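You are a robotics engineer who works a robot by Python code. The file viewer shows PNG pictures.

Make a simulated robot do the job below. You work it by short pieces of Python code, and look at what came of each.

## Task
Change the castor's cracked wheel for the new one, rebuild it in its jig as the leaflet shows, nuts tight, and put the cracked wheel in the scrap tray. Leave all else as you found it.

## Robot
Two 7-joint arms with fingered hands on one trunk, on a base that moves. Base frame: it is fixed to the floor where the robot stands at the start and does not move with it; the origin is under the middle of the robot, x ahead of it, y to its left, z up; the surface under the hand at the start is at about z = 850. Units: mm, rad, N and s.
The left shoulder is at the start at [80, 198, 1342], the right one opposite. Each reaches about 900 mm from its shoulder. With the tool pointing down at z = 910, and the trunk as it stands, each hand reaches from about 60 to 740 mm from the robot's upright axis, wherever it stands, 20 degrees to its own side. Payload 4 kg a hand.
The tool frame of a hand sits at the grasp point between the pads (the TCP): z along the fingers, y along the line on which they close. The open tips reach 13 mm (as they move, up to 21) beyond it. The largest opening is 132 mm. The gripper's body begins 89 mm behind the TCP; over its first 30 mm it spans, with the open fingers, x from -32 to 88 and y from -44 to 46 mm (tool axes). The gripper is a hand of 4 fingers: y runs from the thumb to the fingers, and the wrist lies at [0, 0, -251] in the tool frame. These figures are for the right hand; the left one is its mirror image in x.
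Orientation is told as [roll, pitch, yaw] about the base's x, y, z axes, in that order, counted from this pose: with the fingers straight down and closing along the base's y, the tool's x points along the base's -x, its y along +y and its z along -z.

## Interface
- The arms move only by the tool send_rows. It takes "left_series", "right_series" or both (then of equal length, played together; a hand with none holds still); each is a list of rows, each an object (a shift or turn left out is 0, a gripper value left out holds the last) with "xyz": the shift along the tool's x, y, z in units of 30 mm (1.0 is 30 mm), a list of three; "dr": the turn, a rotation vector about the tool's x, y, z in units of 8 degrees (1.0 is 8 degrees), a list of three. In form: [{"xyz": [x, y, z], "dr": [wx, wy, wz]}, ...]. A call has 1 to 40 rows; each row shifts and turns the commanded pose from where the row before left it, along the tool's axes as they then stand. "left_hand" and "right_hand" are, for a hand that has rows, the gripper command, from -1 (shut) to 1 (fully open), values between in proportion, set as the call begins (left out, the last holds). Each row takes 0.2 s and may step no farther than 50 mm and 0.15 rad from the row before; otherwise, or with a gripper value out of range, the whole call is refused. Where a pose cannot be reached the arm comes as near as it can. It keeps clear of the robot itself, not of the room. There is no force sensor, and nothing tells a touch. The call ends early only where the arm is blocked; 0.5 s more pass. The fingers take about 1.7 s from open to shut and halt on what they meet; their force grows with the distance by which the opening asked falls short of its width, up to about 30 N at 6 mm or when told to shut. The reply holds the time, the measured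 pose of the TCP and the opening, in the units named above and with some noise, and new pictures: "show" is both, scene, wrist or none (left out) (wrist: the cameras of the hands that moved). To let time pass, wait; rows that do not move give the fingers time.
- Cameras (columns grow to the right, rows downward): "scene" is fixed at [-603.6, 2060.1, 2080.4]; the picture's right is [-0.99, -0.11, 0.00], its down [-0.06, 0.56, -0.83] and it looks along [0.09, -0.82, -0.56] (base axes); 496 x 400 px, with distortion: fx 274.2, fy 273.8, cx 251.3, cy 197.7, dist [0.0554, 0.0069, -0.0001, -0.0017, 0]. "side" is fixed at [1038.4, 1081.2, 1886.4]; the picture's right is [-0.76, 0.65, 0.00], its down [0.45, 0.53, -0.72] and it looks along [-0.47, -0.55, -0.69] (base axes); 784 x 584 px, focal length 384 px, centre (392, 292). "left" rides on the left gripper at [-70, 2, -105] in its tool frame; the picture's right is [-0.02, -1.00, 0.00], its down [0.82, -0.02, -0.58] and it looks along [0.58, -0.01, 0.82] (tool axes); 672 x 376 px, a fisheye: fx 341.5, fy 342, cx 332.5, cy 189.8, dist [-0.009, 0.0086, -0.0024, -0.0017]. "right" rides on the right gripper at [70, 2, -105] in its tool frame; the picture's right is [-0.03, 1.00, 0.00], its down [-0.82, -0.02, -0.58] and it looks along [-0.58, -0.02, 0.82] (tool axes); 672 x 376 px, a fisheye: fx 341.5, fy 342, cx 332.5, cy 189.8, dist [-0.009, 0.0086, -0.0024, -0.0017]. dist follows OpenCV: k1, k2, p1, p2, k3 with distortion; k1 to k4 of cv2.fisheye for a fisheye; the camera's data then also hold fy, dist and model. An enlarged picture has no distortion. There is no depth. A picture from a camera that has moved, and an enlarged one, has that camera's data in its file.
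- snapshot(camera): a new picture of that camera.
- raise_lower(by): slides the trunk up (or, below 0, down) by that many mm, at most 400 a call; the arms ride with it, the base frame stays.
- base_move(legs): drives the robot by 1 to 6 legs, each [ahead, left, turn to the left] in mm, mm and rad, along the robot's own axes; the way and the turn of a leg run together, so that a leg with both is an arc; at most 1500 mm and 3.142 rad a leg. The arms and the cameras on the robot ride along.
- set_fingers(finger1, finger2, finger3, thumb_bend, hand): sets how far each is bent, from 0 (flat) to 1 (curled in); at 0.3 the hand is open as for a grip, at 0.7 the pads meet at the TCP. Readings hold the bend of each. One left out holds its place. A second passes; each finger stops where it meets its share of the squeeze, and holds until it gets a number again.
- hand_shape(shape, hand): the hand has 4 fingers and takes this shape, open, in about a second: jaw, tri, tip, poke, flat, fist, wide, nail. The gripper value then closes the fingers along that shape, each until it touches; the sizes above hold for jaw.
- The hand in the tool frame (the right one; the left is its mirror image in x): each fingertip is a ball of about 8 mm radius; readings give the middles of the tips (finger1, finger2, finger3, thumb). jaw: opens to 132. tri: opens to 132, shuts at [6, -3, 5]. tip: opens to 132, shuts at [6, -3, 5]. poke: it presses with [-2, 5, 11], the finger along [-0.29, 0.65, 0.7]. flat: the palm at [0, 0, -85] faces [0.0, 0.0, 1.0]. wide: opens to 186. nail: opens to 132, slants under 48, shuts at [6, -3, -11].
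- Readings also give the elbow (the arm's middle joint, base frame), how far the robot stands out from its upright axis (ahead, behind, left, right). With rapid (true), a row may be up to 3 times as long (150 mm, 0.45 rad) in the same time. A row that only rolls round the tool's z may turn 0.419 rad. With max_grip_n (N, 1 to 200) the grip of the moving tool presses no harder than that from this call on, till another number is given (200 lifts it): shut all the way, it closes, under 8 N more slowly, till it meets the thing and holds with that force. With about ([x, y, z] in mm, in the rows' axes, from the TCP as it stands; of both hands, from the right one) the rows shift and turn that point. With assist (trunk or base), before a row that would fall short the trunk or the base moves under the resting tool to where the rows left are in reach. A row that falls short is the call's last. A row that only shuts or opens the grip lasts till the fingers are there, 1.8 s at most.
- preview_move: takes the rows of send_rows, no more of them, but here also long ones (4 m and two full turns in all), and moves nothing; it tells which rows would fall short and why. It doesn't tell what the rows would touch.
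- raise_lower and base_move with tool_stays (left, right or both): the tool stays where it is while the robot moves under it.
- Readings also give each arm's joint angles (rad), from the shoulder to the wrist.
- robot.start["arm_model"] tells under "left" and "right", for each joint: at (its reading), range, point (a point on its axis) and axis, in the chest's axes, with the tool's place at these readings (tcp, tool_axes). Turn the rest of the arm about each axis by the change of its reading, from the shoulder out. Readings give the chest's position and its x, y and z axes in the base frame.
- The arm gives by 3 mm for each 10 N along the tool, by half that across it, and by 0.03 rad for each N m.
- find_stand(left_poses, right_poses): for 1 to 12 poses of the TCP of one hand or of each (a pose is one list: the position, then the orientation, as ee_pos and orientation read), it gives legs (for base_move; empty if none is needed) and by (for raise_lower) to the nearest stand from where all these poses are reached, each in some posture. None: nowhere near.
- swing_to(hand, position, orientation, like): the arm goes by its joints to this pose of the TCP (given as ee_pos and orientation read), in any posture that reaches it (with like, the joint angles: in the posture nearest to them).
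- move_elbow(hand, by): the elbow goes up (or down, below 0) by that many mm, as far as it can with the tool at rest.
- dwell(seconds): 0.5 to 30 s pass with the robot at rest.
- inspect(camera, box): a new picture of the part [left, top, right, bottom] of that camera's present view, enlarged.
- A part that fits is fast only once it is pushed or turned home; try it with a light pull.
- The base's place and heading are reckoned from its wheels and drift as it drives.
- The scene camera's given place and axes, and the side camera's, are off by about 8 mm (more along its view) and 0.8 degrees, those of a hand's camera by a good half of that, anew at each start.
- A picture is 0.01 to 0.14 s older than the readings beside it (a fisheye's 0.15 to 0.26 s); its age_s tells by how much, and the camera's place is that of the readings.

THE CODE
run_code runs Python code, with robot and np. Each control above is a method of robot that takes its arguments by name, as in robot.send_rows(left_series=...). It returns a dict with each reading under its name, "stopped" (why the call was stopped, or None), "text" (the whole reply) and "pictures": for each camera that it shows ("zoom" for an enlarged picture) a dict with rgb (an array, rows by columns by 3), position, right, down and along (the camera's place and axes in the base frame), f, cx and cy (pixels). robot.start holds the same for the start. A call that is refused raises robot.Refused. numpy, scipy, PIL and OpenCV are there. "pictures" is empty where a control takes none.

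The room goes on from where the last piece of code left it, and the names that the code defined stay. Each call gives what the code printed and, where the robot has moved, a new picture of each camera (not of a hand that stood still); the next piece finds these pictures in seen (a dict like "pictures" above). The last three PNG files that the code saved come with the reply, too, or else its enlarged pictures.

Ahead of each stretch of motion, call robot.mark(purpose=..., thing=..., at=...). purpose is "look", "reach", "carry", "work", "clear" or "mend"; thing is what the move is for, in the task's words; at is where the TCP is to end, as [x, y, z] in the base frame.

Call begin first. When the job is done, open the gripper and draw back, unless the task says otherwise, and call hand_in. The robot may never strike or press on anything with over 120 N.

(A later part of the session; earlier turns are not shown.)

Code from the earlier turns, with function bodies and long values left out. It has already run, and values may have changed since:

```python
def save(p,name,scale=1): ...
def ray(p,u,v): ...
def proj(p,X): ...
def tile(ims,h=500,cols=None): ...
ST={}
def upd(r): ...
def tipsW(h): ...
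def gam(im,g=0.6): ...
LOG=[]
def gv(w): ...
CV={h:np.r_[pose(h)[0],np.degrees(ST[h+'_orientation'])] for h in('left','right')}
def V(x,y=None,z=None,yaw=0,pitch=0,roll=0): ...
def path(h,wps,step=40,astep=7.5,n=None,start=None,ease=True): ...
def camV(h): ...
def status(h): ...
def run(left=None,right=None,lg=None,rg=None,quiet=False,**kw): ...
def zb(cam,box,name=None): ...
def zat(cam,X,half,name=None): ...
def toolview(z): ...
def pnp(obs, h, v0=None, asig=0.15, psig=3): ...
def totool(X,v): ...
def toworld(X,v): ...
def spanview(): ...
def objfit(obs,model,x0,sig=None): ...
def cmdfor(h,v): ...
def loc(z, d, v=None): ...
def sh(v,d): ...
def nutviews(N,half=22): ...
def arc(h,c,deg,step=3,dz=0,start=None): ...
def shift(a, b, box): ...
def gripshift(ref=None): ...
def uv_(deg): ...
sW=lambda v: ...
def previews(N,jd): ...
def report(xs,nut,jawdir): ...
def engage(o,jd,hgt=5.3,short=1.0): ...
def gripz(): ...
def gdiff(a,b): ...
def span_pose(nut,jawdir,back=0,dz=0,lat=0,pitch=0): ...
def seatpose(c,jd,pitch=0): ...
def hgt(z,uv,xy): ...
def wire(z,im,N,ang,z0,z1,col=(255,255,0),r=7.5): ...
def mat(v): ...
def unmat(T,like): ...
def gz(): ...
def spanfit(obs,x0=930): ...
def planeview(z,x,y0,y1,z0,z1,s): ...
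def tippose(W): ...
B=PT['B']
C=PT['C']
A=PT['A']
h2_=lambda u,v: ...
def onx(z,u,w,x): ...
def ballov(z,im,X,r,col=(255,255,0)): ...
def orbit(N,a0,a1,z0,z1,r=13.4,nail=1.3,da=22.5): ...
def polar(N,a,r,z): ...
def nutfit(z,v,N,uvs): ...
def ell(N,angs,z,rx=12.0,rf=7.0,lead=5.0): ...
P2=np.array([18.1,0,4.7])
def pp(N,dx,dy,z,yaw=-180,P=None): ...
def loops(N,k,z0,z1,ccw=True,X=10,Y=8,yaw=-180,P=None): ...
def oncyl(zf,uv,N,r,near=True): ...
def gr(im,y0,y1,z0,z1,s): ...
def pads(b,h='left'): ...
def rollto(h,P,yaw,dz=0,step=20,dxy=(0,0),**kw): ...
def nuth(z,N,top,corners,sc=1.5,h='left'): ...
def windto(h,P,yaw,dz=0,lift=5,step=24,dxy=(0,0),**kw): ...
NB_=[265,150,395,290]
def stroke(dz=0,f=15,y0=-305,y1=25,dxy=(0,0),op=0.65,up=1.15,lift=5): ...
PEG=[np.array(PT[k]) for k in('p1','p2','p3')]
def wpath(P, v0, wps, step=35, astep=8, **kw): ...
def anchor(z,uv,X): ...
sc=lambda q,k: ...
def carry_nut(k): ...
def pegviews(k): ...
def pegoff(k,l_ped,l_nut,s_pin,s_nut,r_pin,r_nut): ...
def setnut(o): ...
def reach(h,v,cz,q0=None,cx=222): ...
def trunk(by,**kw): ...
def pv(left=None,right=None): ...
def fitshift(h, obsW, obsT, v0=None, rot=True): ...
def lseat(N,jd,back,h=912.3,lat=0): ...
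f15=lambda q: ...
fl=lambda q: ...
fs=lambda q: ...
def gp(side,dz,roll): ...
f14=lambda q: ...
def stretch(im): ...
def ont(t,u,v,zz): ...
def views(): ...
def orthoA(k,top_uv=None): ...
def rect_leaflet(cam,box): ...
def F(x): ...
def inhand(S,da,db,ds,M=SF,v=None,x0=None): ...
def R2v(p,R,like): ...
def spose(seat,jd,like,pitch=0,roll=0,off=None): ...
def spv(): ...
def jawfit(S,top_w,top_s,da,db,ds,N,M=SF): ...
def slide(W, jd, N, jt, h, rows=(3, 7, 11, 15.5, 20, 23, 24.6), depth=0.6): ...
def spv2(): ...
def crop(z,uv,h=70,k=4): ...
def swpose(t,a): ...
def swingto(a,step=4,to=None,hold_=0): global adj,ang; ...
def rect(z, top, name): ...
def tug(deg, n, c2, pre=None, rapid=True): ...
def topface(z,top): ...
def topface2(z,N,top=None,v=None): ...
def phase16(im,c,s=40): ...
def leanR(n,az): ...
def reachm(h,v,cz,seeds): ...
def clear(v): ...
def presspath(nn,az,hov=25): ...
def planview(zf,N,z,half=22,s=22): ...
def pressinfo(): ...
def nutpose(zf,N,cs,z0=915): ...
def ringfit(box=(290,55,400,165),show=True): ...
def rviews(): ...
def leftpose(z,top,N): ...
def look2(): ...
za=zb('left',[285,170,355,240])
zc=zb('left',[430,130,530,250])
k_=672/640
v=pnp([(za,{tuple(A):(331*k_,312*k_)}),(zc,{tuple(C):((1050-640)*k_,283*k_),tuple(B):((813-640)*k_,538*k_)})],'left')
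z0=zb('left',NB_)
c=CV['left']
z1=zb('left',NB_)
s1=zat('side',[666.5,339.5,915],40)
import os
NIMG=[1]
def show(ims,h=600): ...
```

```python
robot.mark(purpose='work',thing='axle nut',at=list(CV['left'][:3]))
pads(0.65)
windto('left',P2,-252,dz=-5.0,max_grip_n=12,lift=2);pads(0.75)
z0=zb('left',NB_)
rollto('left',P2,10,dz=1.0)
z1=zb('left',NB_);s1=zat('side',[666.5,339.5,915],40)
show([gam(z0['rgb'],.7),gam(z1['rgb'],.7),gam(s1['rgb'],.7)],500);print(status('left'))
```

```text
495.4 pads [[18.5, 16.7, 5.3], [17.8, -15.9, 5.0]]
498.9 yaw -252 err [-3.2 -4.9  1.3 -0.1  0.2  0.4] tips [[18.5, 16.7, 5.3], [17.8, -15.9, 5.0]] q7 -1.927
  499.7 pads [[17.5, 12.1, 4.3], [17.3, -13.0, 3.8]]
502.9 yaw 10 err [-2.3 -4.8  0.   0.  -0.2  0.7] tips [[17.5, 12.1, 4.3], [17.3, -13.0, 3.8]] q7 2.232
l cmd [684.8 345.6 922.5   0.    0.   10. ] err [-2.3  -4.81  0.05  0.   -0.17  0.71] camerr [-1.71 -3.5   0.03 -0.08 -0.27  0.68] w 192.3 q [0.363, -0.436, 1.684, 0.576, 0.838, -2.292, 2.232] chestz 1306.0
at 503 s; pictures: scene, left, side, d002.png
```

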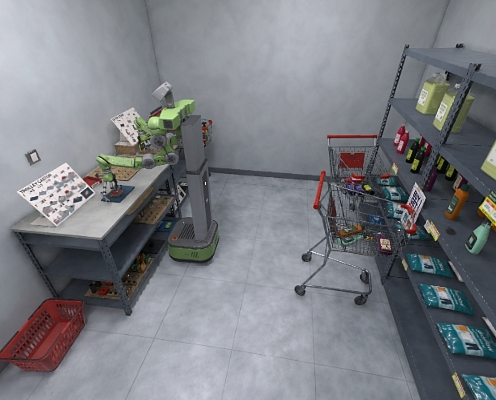

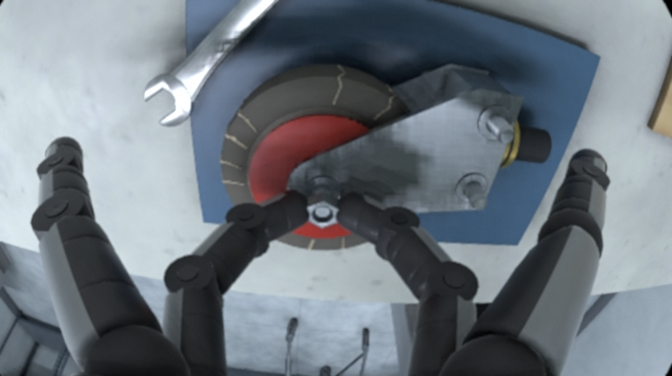

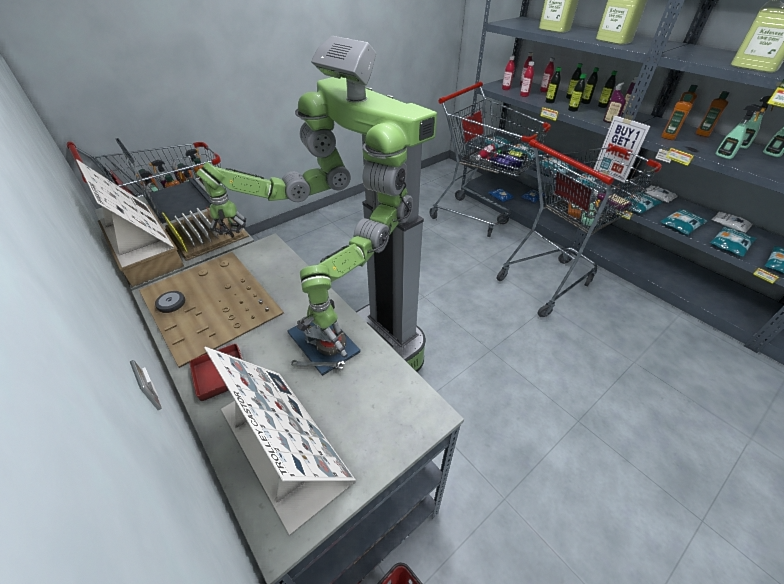

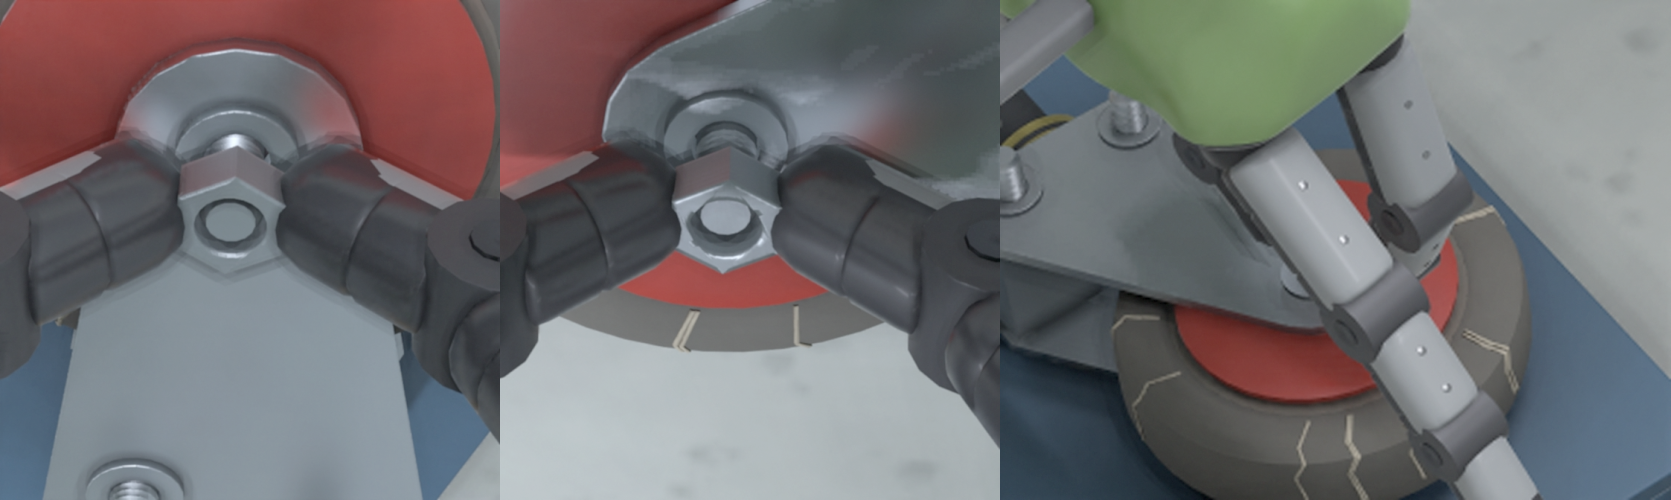

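```python
robot.mark(purpose='carry',thing='axle nut',at=list(sh(CV['left'],[0,0,4])[:3]))
c=CV['left'];run(left=[sh(c,[0,0,2]),sh(c,[0,0,4]),sh(c,[0,0,4])])
z2=zb('left',NB_)
show([gam(z1['rgb'],.7),gam(z2['rgb'],.7)],640);print(ST['left_fingertips'])
```

```text
503.6 l cmd [684.8 345.6 926.5   0.    0.   10. ] err [-1.5  -3.61  0.95 -0.11 -0.29  0.43] camerr [-1.25 -4.29  0.3  -0.06 -0.37  0.56] w 192.3 q [0.363, -0.429, 1.682, 0.593, 0.862, -2.328, 2.251] chestz 1302.1
[[-18.2, 103.2, -12.6], [17.5, 12.1, 4.3], [17.3, -13.0, 3.8], [-18.0, -103.3, -13.9]]
at 504 s; pictures: scene, left, side, d003.png
```

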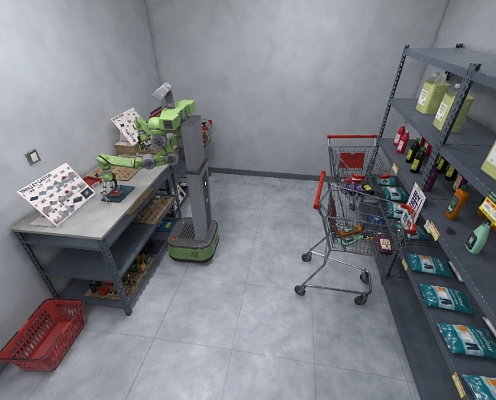

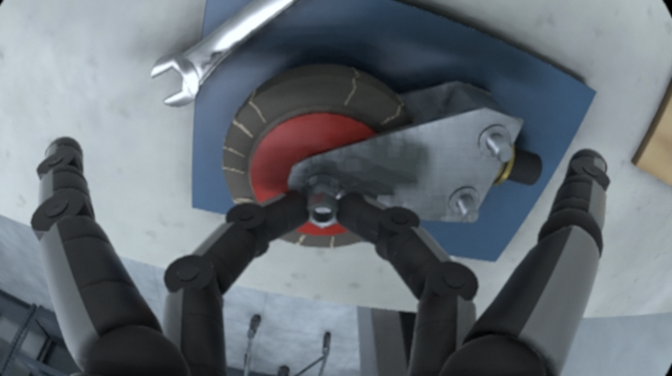

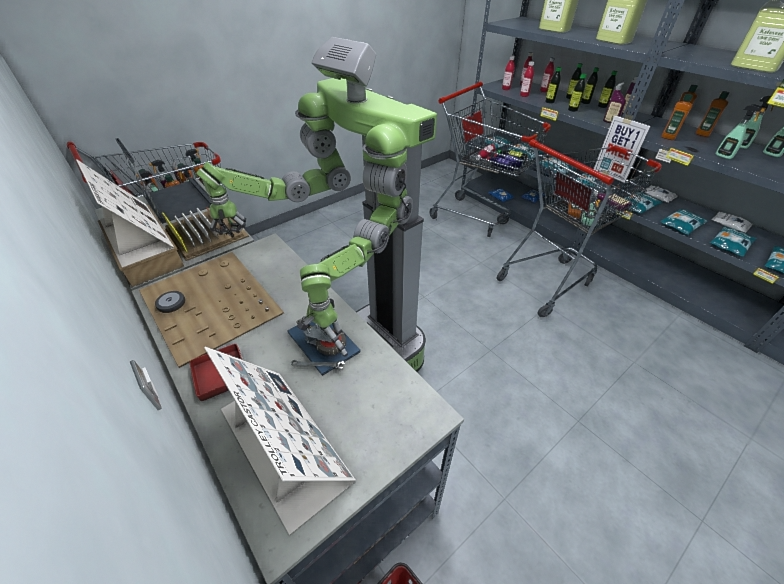

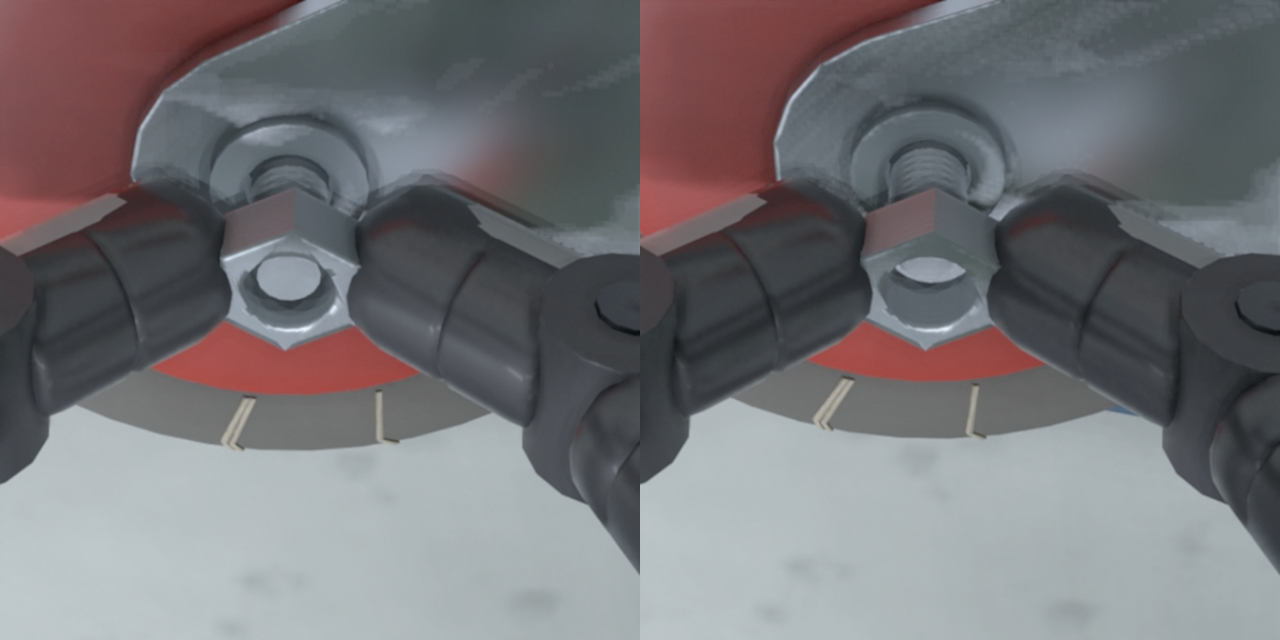

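```python
carry_nut(2)
b,s,r_=pegviews(2)
```

```text
507.8 l cmd [ 744.7  -73.3  886.2    0.     0.  -105. ] err [ 1.78 -4.43 -1.   -0.17  0.06  0.38] camerr [ 4.1  -2.99  0.34 -0.27  0.1   0.36] w 192.3 q [-0.552, 0.276, 0.967, 0.504, 0.761, -2.178, 1.063] chestz 1303.2
at 508 s; pictures: scene, left, side, a2.png
```

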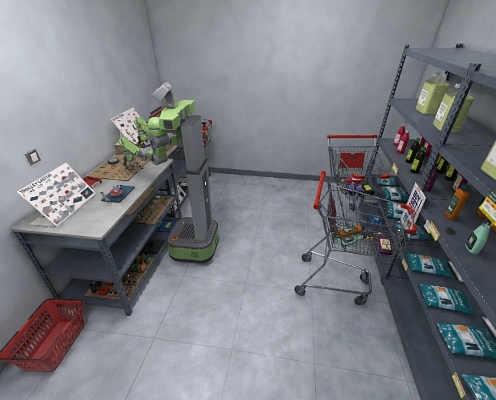

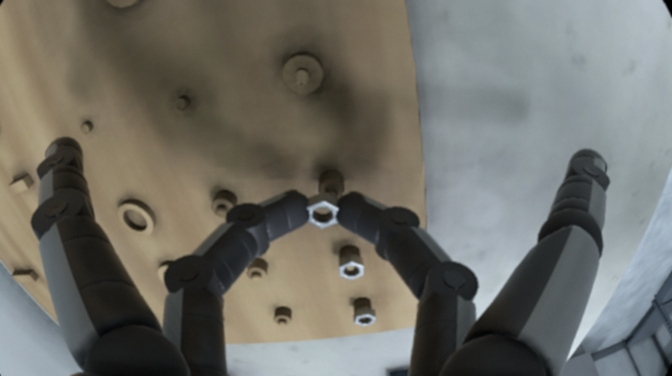

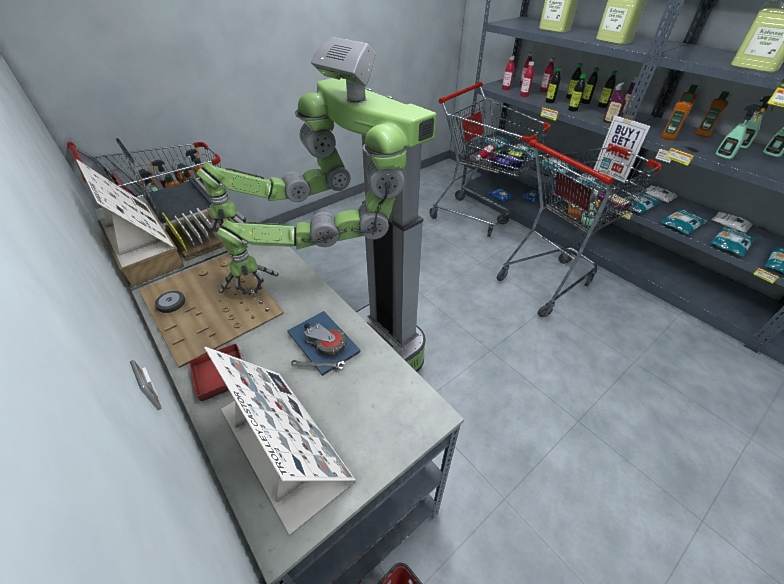

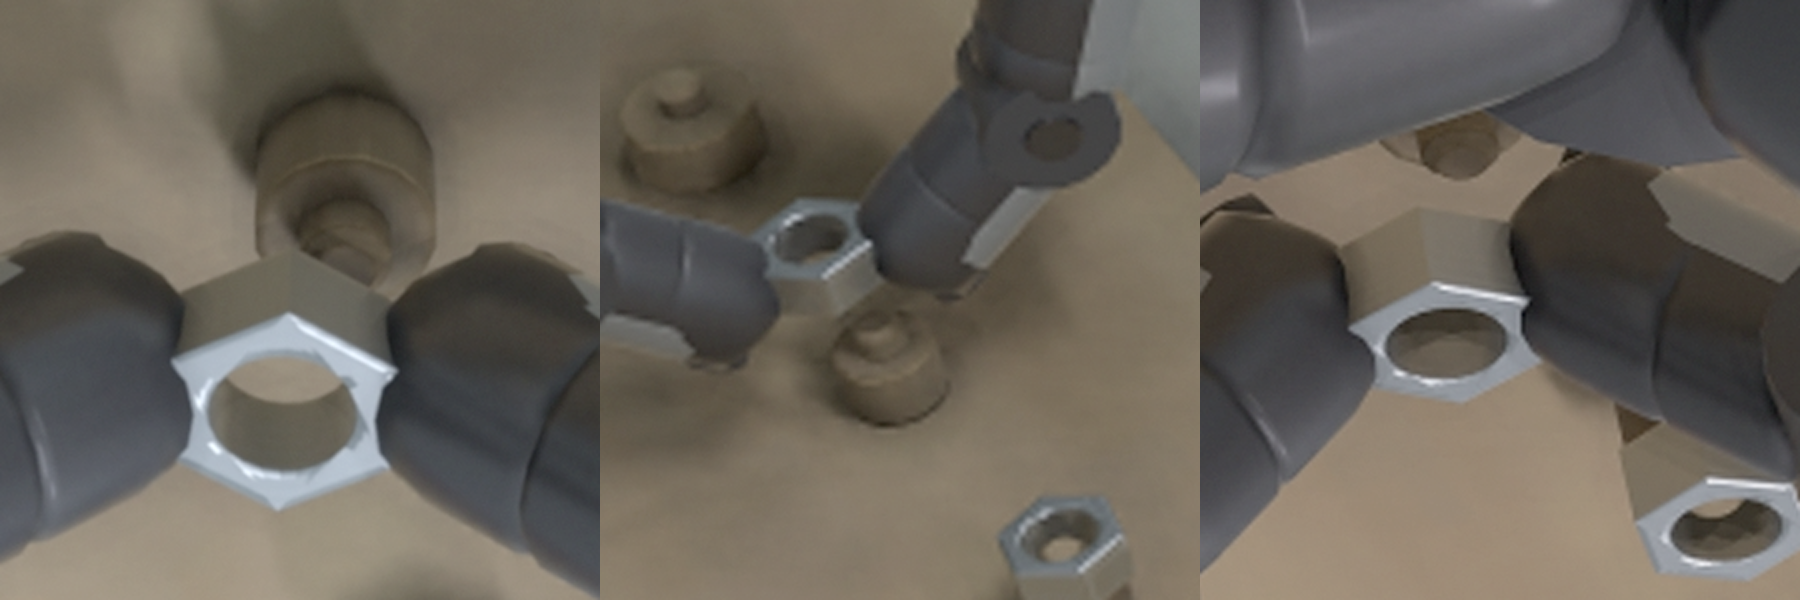

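```python
o=pegoff(2,(345,232),(283,412),(875,321),(811,236),(1455,156),(1446,342));print(PEG[2])
```

```text
anchor left [ 1.1 -1.6 -1. ]
  anchor side [-0.6  1.2 -1.2]
  anchor right [-1.9  0.  -0.8]
[ 3.27 -1.4  15.21] [0.25 0.15 0.32]
[748.41 -58.28 868.89]
at 508 s; pictures: none, as the robot has not moved
```

```python
robot.mark(purpose='carry',thing='axle nut',at=list(CV['left'][:3]-o+[0,0,2.6]))
setnut(o)
b,s,r_=pegviews(2)
import re
seenl=set()
for i,t in enumerate(LOG):
    for l in t.split('\n'):
        if 'fingertips' in l:
            try: a=np.array(eval(l.split(':',1)[1].split(';')[0].strip().rstrip('.')))
            except Exception as e: continue
            if ((a[:,2]<-4)&(np.abs(a[:,1])<60)).any():
                key=(l[:5],)+tuple((a/3).round().ravel())
                if key not in seenl: seenl.add(key);print(i,l[:140])
print(LOG[-1])
```

```text
509.5 l cmd [ 741.8  -72.   873.6    0.     0.  -105. ] err [ 3.12 -4.89  1.81 -0.17  0.06  0.49] camerr [ 3.52 -3.04  1.2  -0.19 -0.01  0.54] w 192.3 q [-0.553, 0.255, 0.956, 0.518, 0.744, -2.149, 1.047] chestz 1303.2
49 left_fingertips: [[-18.2, 16.7, -11.3], [18.1, 16.5, -12.0], [18.2, -16.8, -11.6], [-17.7, -20.2, -11.4]]
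50 left_fingertips: [[-17.9, 18.7, -11.1], [18.1, 19.8, -11.0], [17.4, -19.8, -10.6], [-18.6, -20.1, -10.3]]
52 right_fingertips: [[17.7, 19.3, -10.8], [-18.4, 21.0, -10.2], [-18.4, -20.7, -11.0], [18.9, -20.8, -10.4]]
53 right_fingertips: [[18.3, 20.6, -11.0], [-18.1, 20.8, -10.3], [-18.0, -20.4, -11.6], [18.9, -20.8, -10.4]]
54 right_fingertips: [[18.0, 11.1, -11.8], [-18.0, 11.0, -11.7], [-18.5, -12.2, -11.0], [18.6, -12.2, -12.0]]
56 left_fingertips: [[-18.3, 103.9, -12.9], [18.1, 19.8, -11.0], [17.4, -19.8, -10.6], [-17.9, -19.9, -10.2]]
57 right_fingertips: [[17.4, 9.0, -11.1], [-18.0, 11.0, -11.7], [-18.1, -11.6, -11.1], [19.0, -12.3, -11.3]]
58 left_fingertips: [[-18.1, 104.4, -14.8], [18.1, 19.8, -11.0], [17.4, -19.8, -10.6], [-17.9, -19.9, -10.2]]
59 left_fingertips: [[-18.0, 106.5, -15.2], [18.1, 19.8, -11.0], [17.4, -19.8, -10.6], [-18.3, -21.0, -10.5]]
59 right_fingertips: [[17.6, 6.7, -12.3], [-18.5, 8.2, -11.8], [-18.1, -9.5, -11.6], [18.9, -11.6, -11.3]]
60 left_fingertips: [[-18.3, 102.2, -12.1], [18.1, 19.8, -11.0], [17.4, -19.8, -10.6], [-18.4, -20.3, -10.0]]
60 right_fingertips: [[17.3, 6.2, -11.5], [-17.8, 6.9, -11.4], [-17.8, -8.3, -10.3], [19.1, -9.1, -10.5]]
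61 right_fingertips: [[17.6, 3.0, -12.1], [-18.0, 4.7, -12.0], [-17.9, -4.0, -11.8], [19.0, -4.9, -12.4]]
62 left_fingertips: [[-18.1, 100.9, -11.3], [18.1, 19.8, -11.0], [17.4, -19.8, -10.6], [-18.1, -19.4, -9.4]]
62 right_fingertips: [[18.9, 4.2, -10.6], [-18.0, 5.9, -10.9], [-18.6, -4.5, -10.7], [19.2, -6.9, -11.0]]
63 left_fingertips: [[-17.8, 102.7, -13.2], [18.4, 15.8, 4.7], [18.1, -15.6, 4.3], [-18.1, -19.4, -9.4]]
64 left_fingertips: [[-17.8, 102.7, -13.2], [18.4, 15.8, 4.7], [17.4, -11.6, 6.0], [-17.5, -21.7, -10.0]]
64 right_fingertips: [[18.2, 2.2, -12.9], [-18.0, 4.4, -10.4], [-18.2, -3.9, -13.5], [19.1, -5.1, -11.8]]
67 left_fingertips: [[-17.8, 102.7, -13.2], [18.4, 15.7, 6.8], [17.9, -17.2, 5.7], [-18.4, -19.5, -10.1]]
68 left_fingertips: [[-17.8, 102.7, -13.2], [17.8, 8.4, 3.1], [18.5, -8.9, 3.1], [-17.7, -21.4, -9.8]]
69 left_fingertips: [[-17.8, 102.7, -13.2], [17.9, 15.7, 5.4], [17.9, -16.3, 5.4], [-18.0, -19.9, -10.4]]
70 left_fingertips: [[-17.8, 102.7, -13.2], [18.6, 9.9, 2.7], [18.3, -10.8, 3.2], [-18.2, -20.4, -10.0]]
70 right_fingertips: [[18.1, 3.4, -11.9], [-17.8, 4.3, -10.6], [-17.5, -2.9, -12.3], [19.3, -5.3, -12.2]]
72 left_fingertips: [[-17.8, 102.7, -13.2], [18.3, 9.3, 4.6], [18.0, -10.8, 3.9], [-17.7, -20.4, -9.7]]
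73 left_fingertips: [[-17.8, 102.7, -13.2], [18.0, 17.0, 4.3], [18.4, -16.1, 5.6], [-18.1, -19.8, -9.6]]
74 left_fingertips: [[-17.8, 102.7, -13.2], [18.9, 13.1, 2.6], [18.1, -12.2, 3.2], [-17.5, -21.0, -10.3]]
75 left_fingertips: [[-17.8, 102.7, -13.2], [18.0, 16.6, 4.7], [17.5, -16.8, 5.2], [-17.7, -20.6, -10.1]]
79 right_fingertips: [[18.0, 27.9, -10.9], [-18.0, 28.2, -11.2], [-17.8, -27.7, -11.0], [19.0, -27.9, -10.7]]
81 left_fingertips: [[-17.8, 102.7, -13.2], [18.0, 18.7, 4.4], [17.9, -18.7, 5.6], [-17.6, -20.0, -10.5]]
82 left_fingertips: [[-17.8, 102.7, -13.2], [18.7, 9.4, 2.7], [17.9, -9.5, 3.0], [-18.1, -21.0, -10.5]]
88 left_fingertips: [[-17.8, 102.7, -13.2], [18.0, 13.5, 3.9], [17.9, -12.8, 3.9], [-17.9, -21.2, -10.5]]
89 left_fingertips: [[-17.8, 102.7, -13.2], [17.7, 16.0, 4.8], [17.4, -16.5, 5.8], [-17.6, -19.7, -10.3]]
90 left_fingertips: [[-17.8, 102.7, -13.2], [17.9, 12.9, 4.2], [17.8, -13.2, 4.7], [-18.5, -21.6, -9.9]]
98 left_fingertips: [[-18.0, 24.7, -10.9], [17.2, 25.3, -11.5], [18.4, -25.1, -10.6], [-18.2, -26.0, -11.3]]
100 left_fingertips: [[-17.8, 14.1, -11.1], [18.1, 11.3, -10.4], [18.6, -13.1, -9.8], [-17.5, -17.2, -11.2]]
101 left_fingertips: [[-17.8, 14.1, -11.1], [17.8, 10.4, -11.5], [17.8, -12.0, -10.8], [-17.7, -15.5, -11.4]]
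102 left_fingertips: [[-18.0, 12.5, -10.9], [17.8, 10.4, -11.5], [18.4, -11.9, -10.2], [-17.7, -15.5, -11.4]]
104 left_fingertips: [[-18.0, 12.5, -10.9], [17.9, 10.4, -10.4], [18.0, -11.8, -10.8], [-17.7, -15.5, -11.4]]
106 left_fingertips: [[-18.2, 4.6, -11.5], [18.7, 5.9, -9.7], [17.7, -4.9, -10.6], [-18.5, -6.1, -10.4]]
107 left_fingertips: [[-18.3, 25.9, -11.0], [17.5, 25.4, -11.0], [17.9, -25.1, -10.8], [-17.8, -24.5, -10.5]]
109 left_fingertips: [[-17.5, 13.7, -11.2], [18.5, 6.1, -11.6], [17.7, -11.6, -10.0], [-18.1, -17.7, -9.8]]
110 left_fingertips: [[-17.8, 21.4, -11.3], [17.7, 23.0, -11.5], [18.1, -23.5, -11.5], [-17.4, -23.4, -11.2]]
112 left_fingertips: [[-18.3, 16.8, -10.3], [18.1, 7.0, -11.0], [17.8, -7.2, -11.6], [-17.8, -17.9, -10.7]]
113 left_fingertips: [[-18.6, 14.8, -11.5], [17.9, 5.0, -9.8], [17.5, -5.9, -10.5], [-17.8, -15.2, -10.9]]
115 left_fingertips: [[-17.7, 24.2, -11.0], [17.9, 22.7, -11.4], [18.2, -23.1, -9.8], [-17.9, -22.9, -11.3]]
117 left_fingertips: [[-18.1, 103.0, -12.7], [17.8, 18.1, 5.5], [17.9, -16.8, 5.0], [-17.9, -22.9, -11.3]]
118 left_fingertips: [[-18.1, 103.0, -12.7], [18.1, 7.4, 2.2], [17.8, -8.4, -0.8], [-17.9, -22.9, -11.3]]
119 left_fingertips: [[-17.6, 19.5, -10.9], [18.2, 19.7, -10.9], [18.4, -19.0, -10.9], [-18.0, -18.8, -10.9]]
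120 left_fingertips: [[-17.9, 3.7, -10.7], [17.6, 12.8, -11.0], [18.3, -12.3, -10.9], [-18.2, -6.5, -11.4]]
121 left_fingertips: [[-18.3, 2.0, -11.7], [17.4, 11.9, -9.8], [18.5, -12.6, -10.1], [-19.6, -4.3, -12.0]]
122 left_fingertips: [[-18.2, 25.4, -10.8], [18.5, 25.0, -10.3], [18.8, -25.6, -9.8], [-19.4, -25.1, -9.4]]
123 left_fingertips: [[-17.6, 24.8, -9.4], [18.5, 25.0, -10.3], [18.8, -25.6, -9.8], [-19.4, -25.1, -9.4]]
126 left_fingertips: [[-18.1, 13.4, -11.4], [17.8, 10.3, -11.2], [17.8, -10.2, -11.3], [-18.0, -16.3, -11.0]]
127 left_fingertips: [[-17.2, 4.0, -11.1], [17.8, 5.6, -10.8], [17.6, -6.1, -11.1], [-19.3, -6.8, -11.3]]
143 right_fingertips: [[17.1, 11.2, -32.5], [-17.8, 10.4, -32.9], [-18.5, -11.3, -33.1], [0.0, 0.5, 5.9]]
time_s: 509.5
left_ee_pos: [744.9, -76.9, 875.4]
left_orientation: [-0.003, 0.001, -1.824]
left_grip_width: 192.3
left_shape: fingers
left_bend: [0.0, 0.68, 0.68, 0.17]
left_fingertips: [[-18.2, 103.2, -12.6], [17.5, 12.1, 4.3], [17.3, -13.0, 3.8], [-18.0, -103.3, -13.9]]
left_joint angles: [-0.553, 0.255, 0.956, 0.518, 0.744, -2.149, 1.047]
left_elbow: [482.3, 89.4, 1113.3]
right_ee_pos: [692.8, -300.2, 992.1]
right_orientation: [0.001, -0.006, 1.045]
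right_grip_width: 0.0
right_shape: poke
right_bend: [0.81, 0.8, 0.81, 0.31]
right_fingertips: [[17.1, 11.2, -32.5], [-17.8, 10.4, -32.9], [-18.5, -11.3, -33.1], [-0.2, -0.1, 5.0]]
right_joint angles: [0.26, -0.328, 1.618, 0.775, 1.847, 2.866, -1.033]
right_elbow: [414.3, -226.9, 1132.4]
left joints allow a turn about the tool's z of: [4.189, -2.094]
trunk travel left (down, up): [-712.0, 128.0]
robot x, y, heading: [216.1, -0.5, -0.001]
stands out: [632.0, 275.0, 290.0, 388.0]
chest position: [223.7, 0.8, 1303.2]
chest axes: [[1.0, -0.0021, -0.0023], [0.0021, 1.0, 0.0011], [0.0023, -0.0011, 1.0]]
at 510 s; pictures: scene, left, side, a2.png
```

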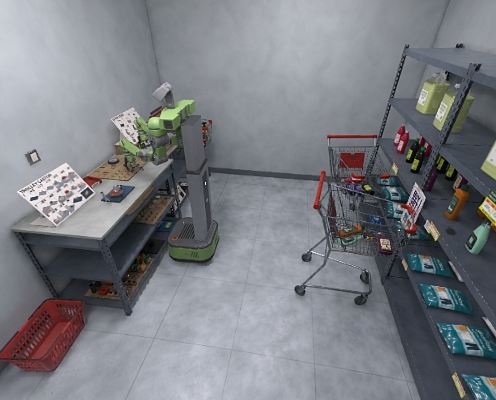

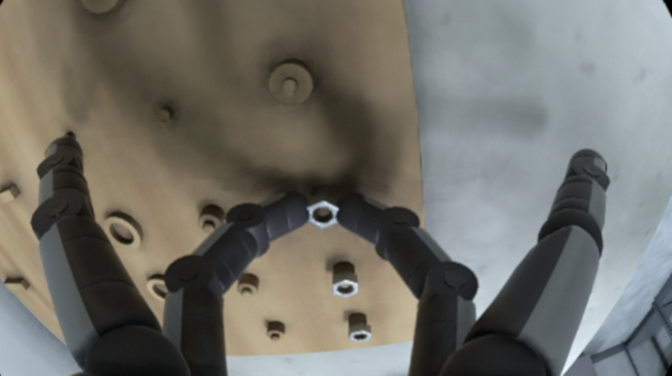

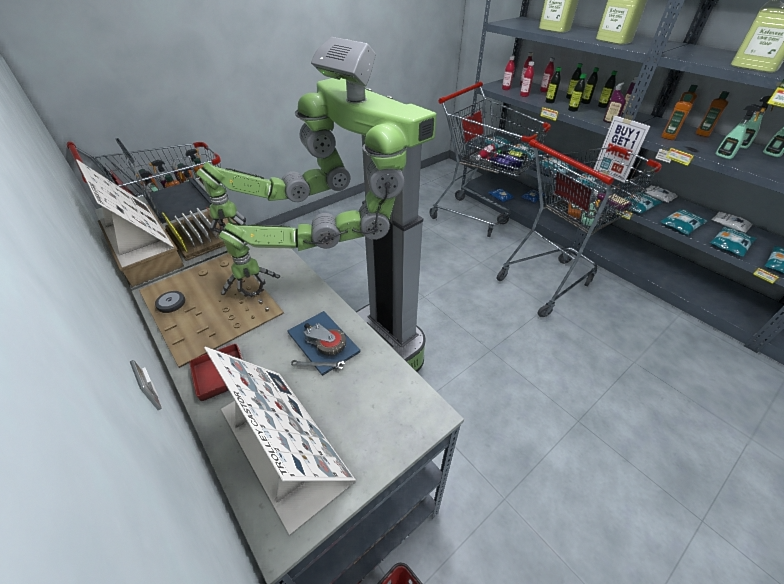

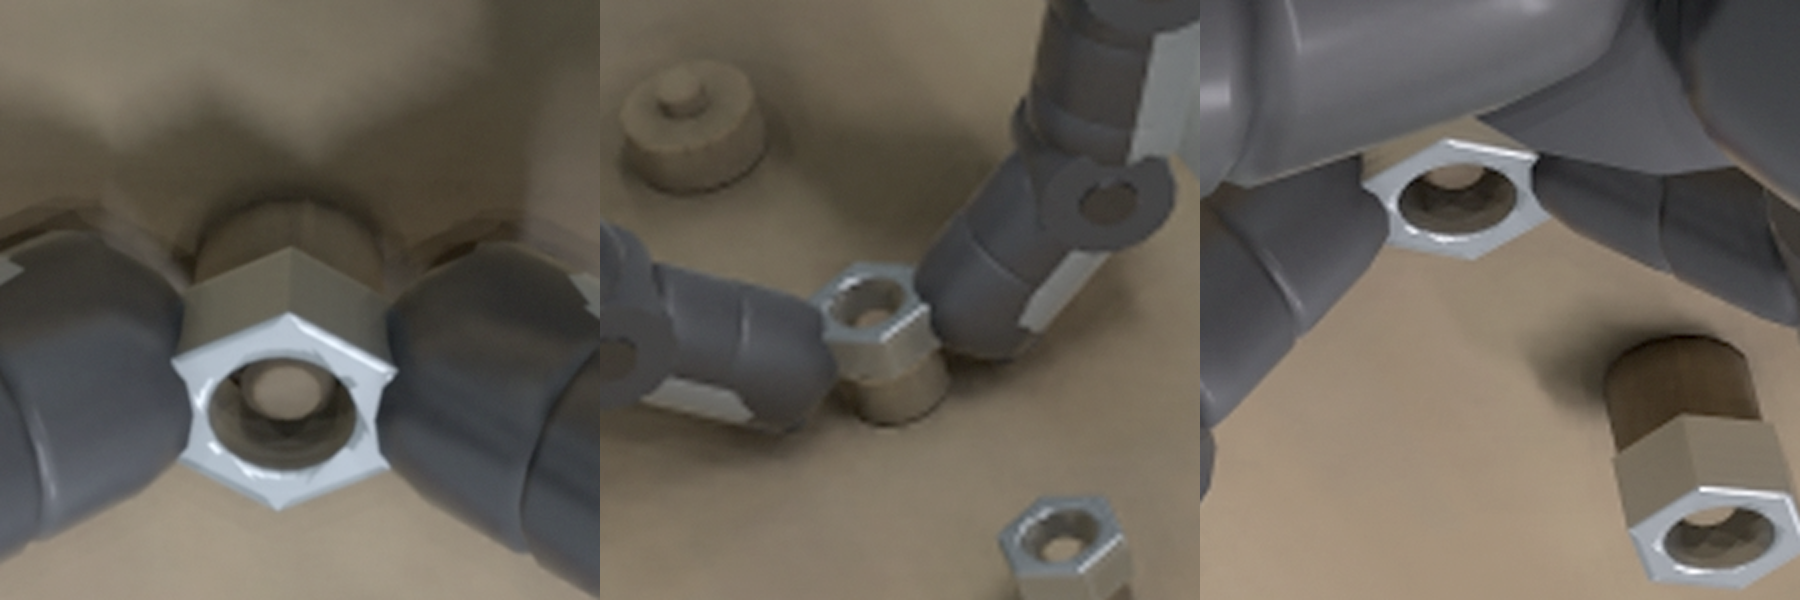

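```python
am=robot.start['arm_model'];print([j['range'] for j in (am['right']['joints'] if 'joints' in am['right'] else [])] or am['right'])
for cz in (1303,1250,1350):
    for yaw in (-60,-30,0,30,60,90,120,150,180):
        print(cz,yaw,reach('right',V(666,339,905,yaw),cz))
```

```text
{'at': [-0.32201, 0.79238, 0.54123, 0.61069, 2.13436, 2.52898, 0.88593], 'range': [[-1.8675, 1.8675], [-1.15192, 2.16421], [-0.45379, 1.65806], [0.03491, 2.56563], [-2.86234, 2.86234], [-2.86234, 2.86234], [-3.00197, 3.00197]], 'point': [[76.3, -198.8, 100.2], [76.5, -198.7, 0.2], [190.3, -160.8, -117.4], [353.2, -106.4, -121.4], [451.9, -73.5, -119.0], [634.9, -12.4, -42.8], [635.2, -12.3, -112.8]], 'axis': [[0.0026, 0.0009, -1.0], [0.3165, -0.9486, 0.0], [0.3165, -0.9486, 0.0], [0.3165, -0.9486, 0.0], [0.8822, 0.2944, 0.3674], [0.55, 0.6711, -0.4971], [0.0042, 0.0012, -1.0]], 'slides': [False, False, False, False, False, False, False], 'tcp': [636.0, -12.1, -294.2], 'tool_axes': [[-1.0, 0.0003, -0.0042], [0.0003, 1.0, 0.0012], [0.0042, 0.0012, -1.0]]}
1303 -60 (np.float64(18.4), array([-0.96,  1.25, -0.21,  0.53,  2.55,  1.87,  2.97]))
1303 -30 (np.float64(14.8), array([-0.97,  1.34, -0.21,  0.33,  2.62,  1.72,  2.54]))
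1303 0 (np.float64(14.8), array([-0.97,  1.34, -0.21,  0.33,  2.62,  1.72,  2.01]))
1303 30 (np.float64(14.8), array([-0.97,  1.34, -0.21,  0.33,  2.62,  1.72,  1.49]))
1303 60 (np.float64(14.8), array([-0.97,  1.34, -0.21,  0.33,  2.62,  1.72,  0.97]))
1303 90 (np.float64(14.8), array([-0.97,  1.34, -0.21,  0.33,  2.62,  1.72,  0.44]))
1303 120 (np.float64(14.8), array([-0.97,  1.34, -0.21,  0.33,  2.62,  1.72, -0.08]))
1303 150 (np.float64(14.8), array([-0.97,  1.34, -0.21,  0.33,  2.62,  1.72, -0.6 ]))
1303 180 (np.float64(14.8), array([-0.97,  1.34, -0.21,  0.33,  2.62,  1.72, -1.13]))
1250 -60 (np.float64(7.7), array([-0.97,  1.39, -0.21,  0.4 ,  2.53,  1.91,  2.97]))
1250 -30 (np.float64(7.3), array([-0.97,  1.42, -0.21,  0.33,  2.56,  1.85,  2.48]))
1250 0 (np.float64(7.3), array([-0.97,  1.42, -0.21,  0.33,  2.56,  1.85,  1.95]))
1250 30 (np.float64(7.2), array([-0.97,  1.42, -0.21,  0.33,  2.56,  1.85,  1.43]))
1250 60 (np.float64(7.2), array([-0.97,  1.42, -0.21,  0.33,  2.56,  1.85,  0.91]))
1250 90 (np.float64(7.2), array([-0.97,  1.42, -0.21,  0.33,  2.56,  1.85,  0.38]))
1250 120 (np.float64(7.2), array([-0.97,  1.42, -0.21,  0.33,  2.56,  1.85, -0.14]))
1250 150 (np.float64(7.3), array([-0.97,  1.42, -0.21,  0.33,  2.56,  1.85, -0.66]))
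1250 180 (np.float64(7.3), array([-0.97,  1.42, -0.21,  0.33,  2.56,  1.85, -1.19]))
1350 -60 (np.float64(32.2), array([-0.95,  1.16, -0.21,  0.59,  2.6 ,  1.8 ,  2.97]))
1350 -30 (np.float64(24.3), array([-0.97,  1.27, -0.21,  0.33,  2.67,  1.6 ,  2.59]))
1350 0 (np.float64(24.2), array([-0.97,  1.27, -0.21,  0.33,  2.67,  1.6 ,  2.06]))
1350 30 (np.float64(24.2), array([-0.97,  1.27, -0.21,  0.33,  2.67,  1.6 ,  1.54]))
1350 60 (np.float64(24.2), array([-0.97,  1.27, -0.21,  0.33,  2.67,  1.6 ,  1.02]))
1350 90 (np.float64(24.2), array([-0.97,  1.27, -0.21,  0.33,  2.67,  1.6 ,  0.49]))
1350 120 (np.float64(24.2), array([-0.97,  1.27, -0.21,  0.33,  2.67,  1.6 , -0.03]))
1350 150 (np.float64(24.2), array([-0.97,  1.27, -0.21,  0.33,  2.67,  1.6 , -0.55]))
1350 180 (np.float64(24.3), array([-0.97,  1.27, -0.21,  0.33,  2.67,  1.6 , -1.08]))
at 510 s; pictures: none, as the robot has not moved
```

```python
PAX=108.0
eS=-uv_(PAX);eT=uv_(PAX-90)   # s runs from the axle toward the crown
DL=np.array([-1.5,-2.8,-0.2])
G=A+eS*18;G[2]=0
hov=V(G[0]-DL[0],G[1]-DL[1],938,PAX-360)
c=CV['left'].copy()
robot.mark(purpose='clear',thing='axle nut',at=list(sh(c,[0,0,28])[:3]))
pads(0.62)
run(left=[sh(c,[0,0,8]),sh(c,[0,0,22]),sh(c,[-2,4,34])])
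robot.mark(purpose='reach',thing='upper plate',at=list(hov[:3]))
r=upd(robot.hand_shape(shape='nail',hand='left'))
p=path('left',[V(725,40,945,-140),V(690,220,960,-215),hov],step=40,astep=12)
print(len(p));run(left=p+[p[-1]],lg=gv(47),rapid=True,max_grip_n=7)
print(ST['left_fingertips'])
z1=zb('left',[170,90,490,330]);s1=zat('side',[675,320,925],60)
show([gam(z1['rgb'],.7),gam(s1['rgb'],.7)],700)
```

```text
510.4 pads [[18.4, 20.4, 4.6], [18.9, -21.5, 4.7]]
511.5 l cmd [ 739.8  -68.   907.6    0.     0.  -105. ] err [ 1.22 -1.89 -0.49 -0.06  0.06  0.49] camerr [ 1.71 -1.47 -1.   -0.14 -0.01  0.54] w 192.3 q [-0.548, 0.223, 1.077, 0.476, 0.787, -2.22, 1.086] chestz 1306.6
14
516.7 l cmd [ 673.5  325.1  938.     0.     0.  -252. ] err [-1.34 -2.05  2.8  -0.34 -0.17  0.63] camerr [-1.04 -1.24  0.99 -0.37 -0.18  0.56] w 48.2 q [0.325, -0.312, 1.213, 1.171, 1.312, -2.88, -1.826] chestz 1314.5
[[-17.9, 32.0, -10.6], [17.5, 32.3, -10.0], [17.9, -32.3, -10.9], [-18.8, -31.0, -10.6]]
at 517 s; pictures: scene, left, side, d004.png
```

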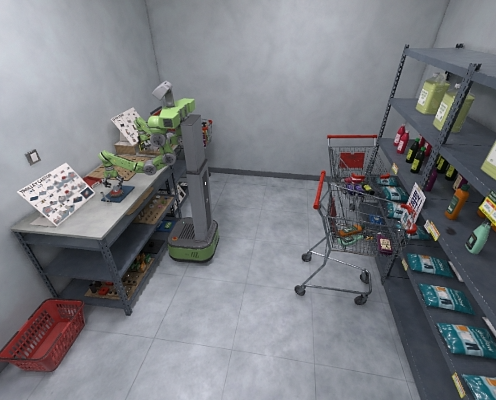

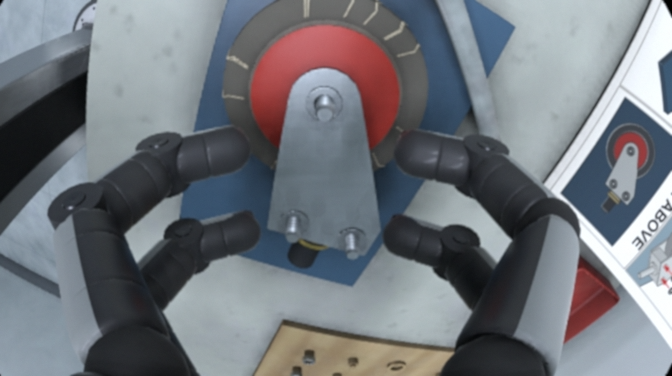

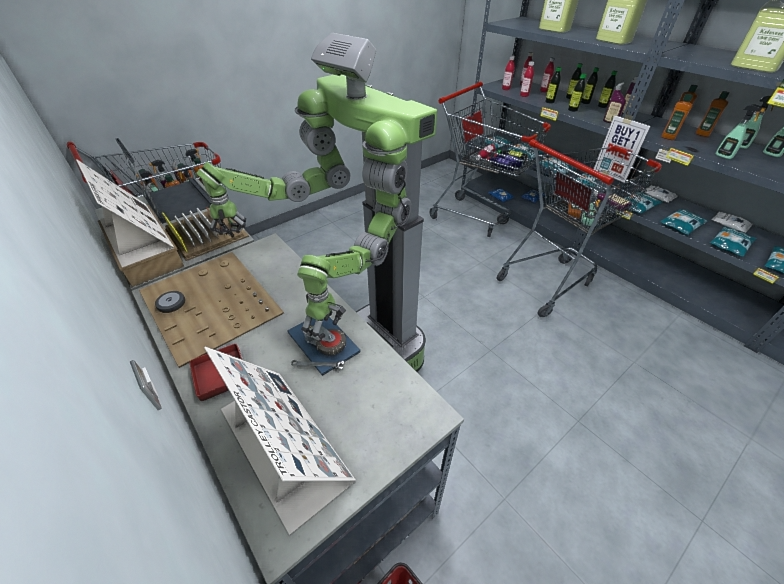

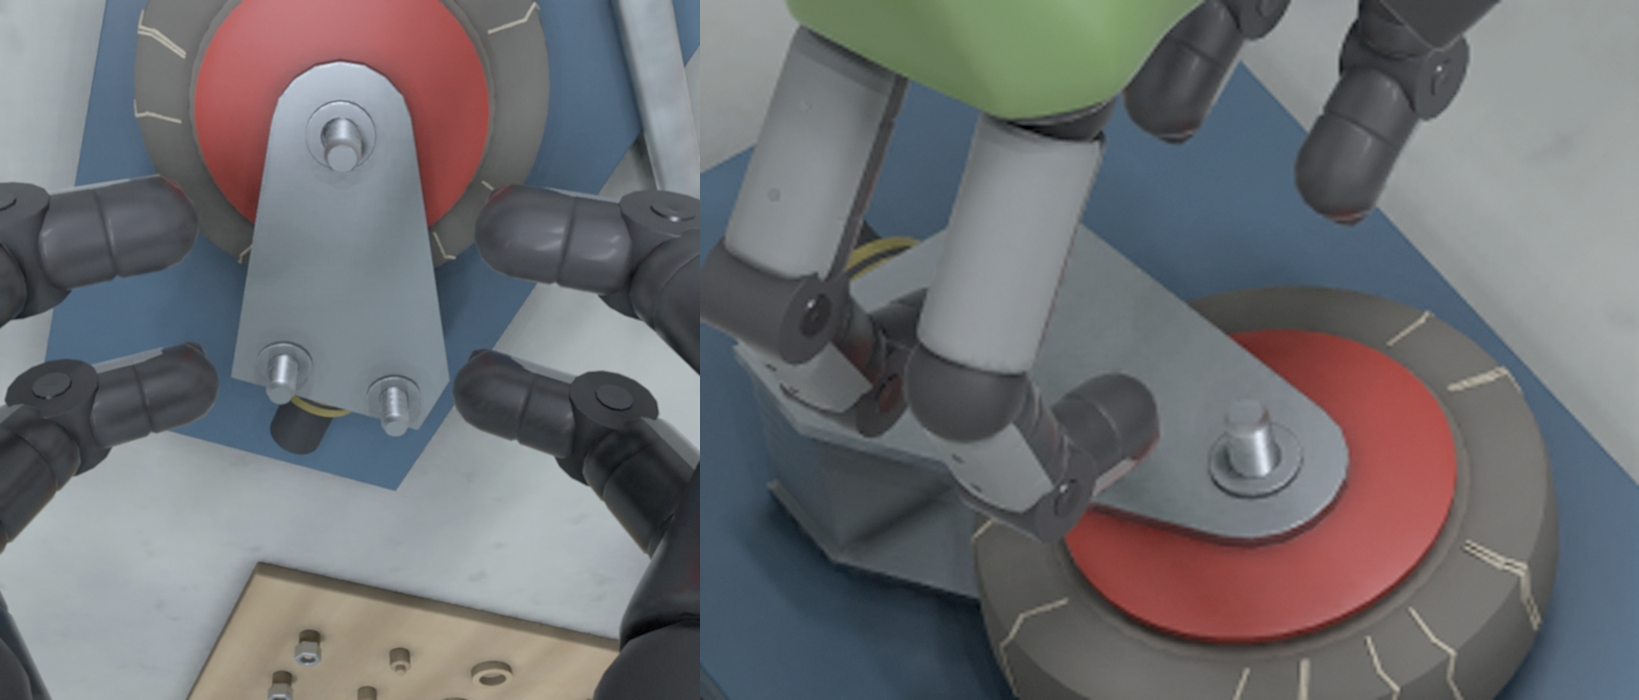

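```python
zf1=zb('left',[215,190,275,250]);zf2=zb('left',[375,195,435,255]);zf3=zb('left',[205,110,275,180])
tw=tipsW('left');sf=zat('side',tw[0]+[0,0,-3],20);sf2=zat('side',tw[3]+[0,0,-3],20)
show([stretch(gam(zf1['rgb'],.5)),stretch(gam(zf2['rgb'],.5)),stretch(gam(zf3['rgb'],.5))],600)
show([stretch(gam(sf['rgb'],.5)),stretch(gam(sf2['rgb'],.5))],600)
print(np.round(tw,1), zf1['rgb'].shape, sf['rgb'].shape)
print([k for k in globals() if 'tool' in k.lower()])
```

```text
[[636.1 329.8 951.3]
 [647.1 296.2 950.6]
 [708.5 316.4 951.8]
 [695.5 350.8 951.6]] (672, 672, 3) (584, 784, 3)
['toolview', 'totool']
at 517 s; pictures: d005.png, d006.png
```

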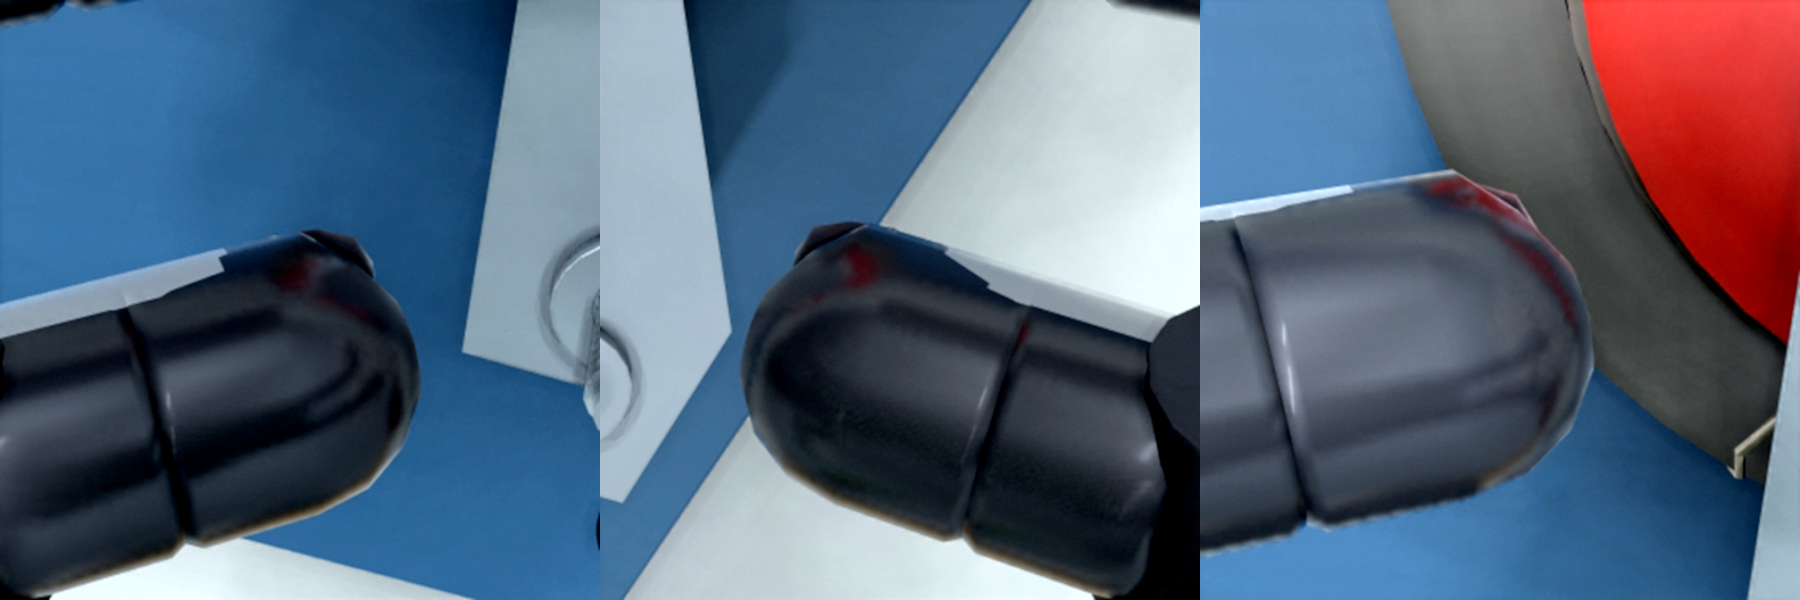

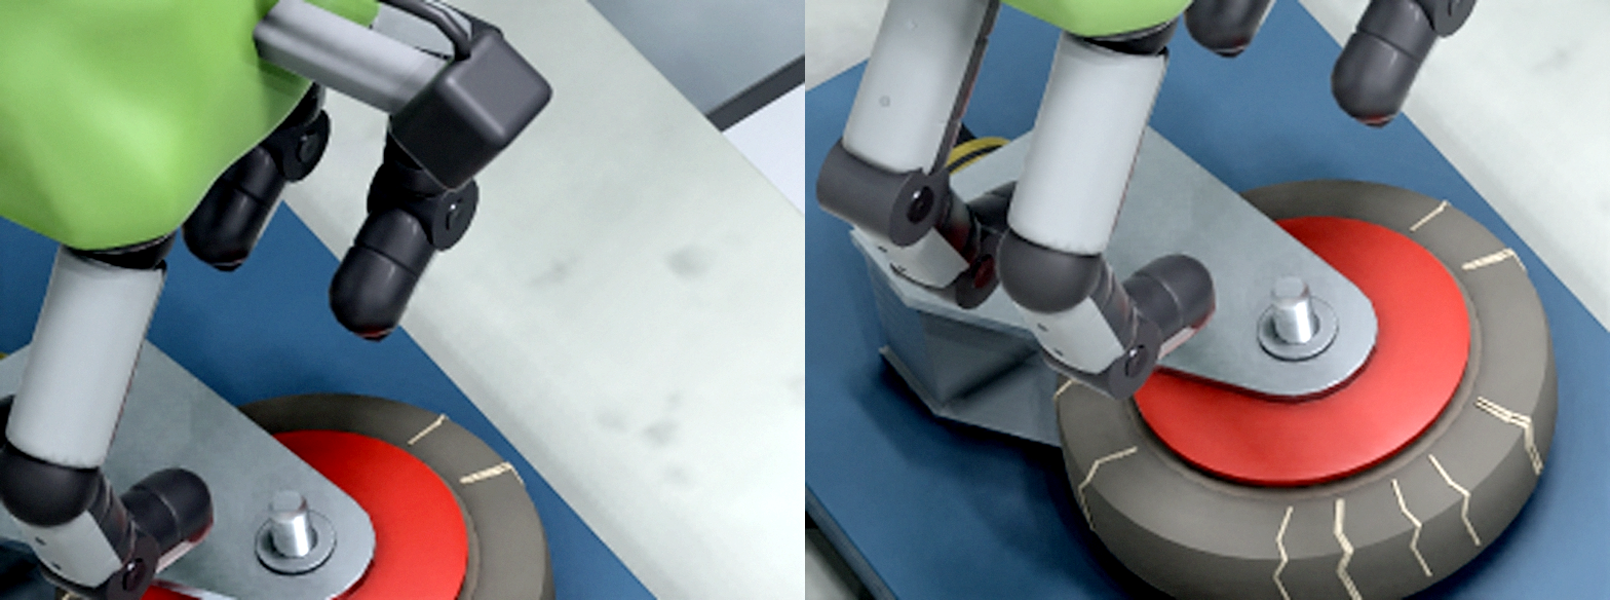

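```python
t=toolview(zf1);k_=672/600
def onx(t,u,v,x):
    d=ray(t,u,v);return t['position']+d*(x-t['position'][0])/d[0]
print('ball centre px',proj(t,ST['left_fingertips'][1])/k_)
for q in [(302,231),(355,237),(374,275)]:
    print(q,[onx(t,q[0]*k_,q[1]*k_,x).round(1) for x in (13,15,18,21)])
za=zb('left',[270,55,380,165]);zc=zb('left',[262,190,388,290])
show([gam(za['rgb'],.7),gam(zc['rgb'],.7)],672)
```

```text
ball centre px [263.87 361.12]
(302, 231) [array([13. , 31. , -3.5]), array([15. , 31.7, -1. ]), array([18. , 32.9,  2.6]), array([21. , 34.1,  6.3])]
(355, 237) [array([13. , 27.7, -3.9]), array([15. , 28.4, -1.5]), array([18. , 29.5,  2.2]), array([21. , 30.6,  5.8])]
(374, 275) [array([13. , 25.9, -7.3]), array([15. , 26.6, -5. ]), array([18. , 27.6, -1.5]), array([21. , 28.6,  2.1])]
at 517 s; pictures: d007.png
```

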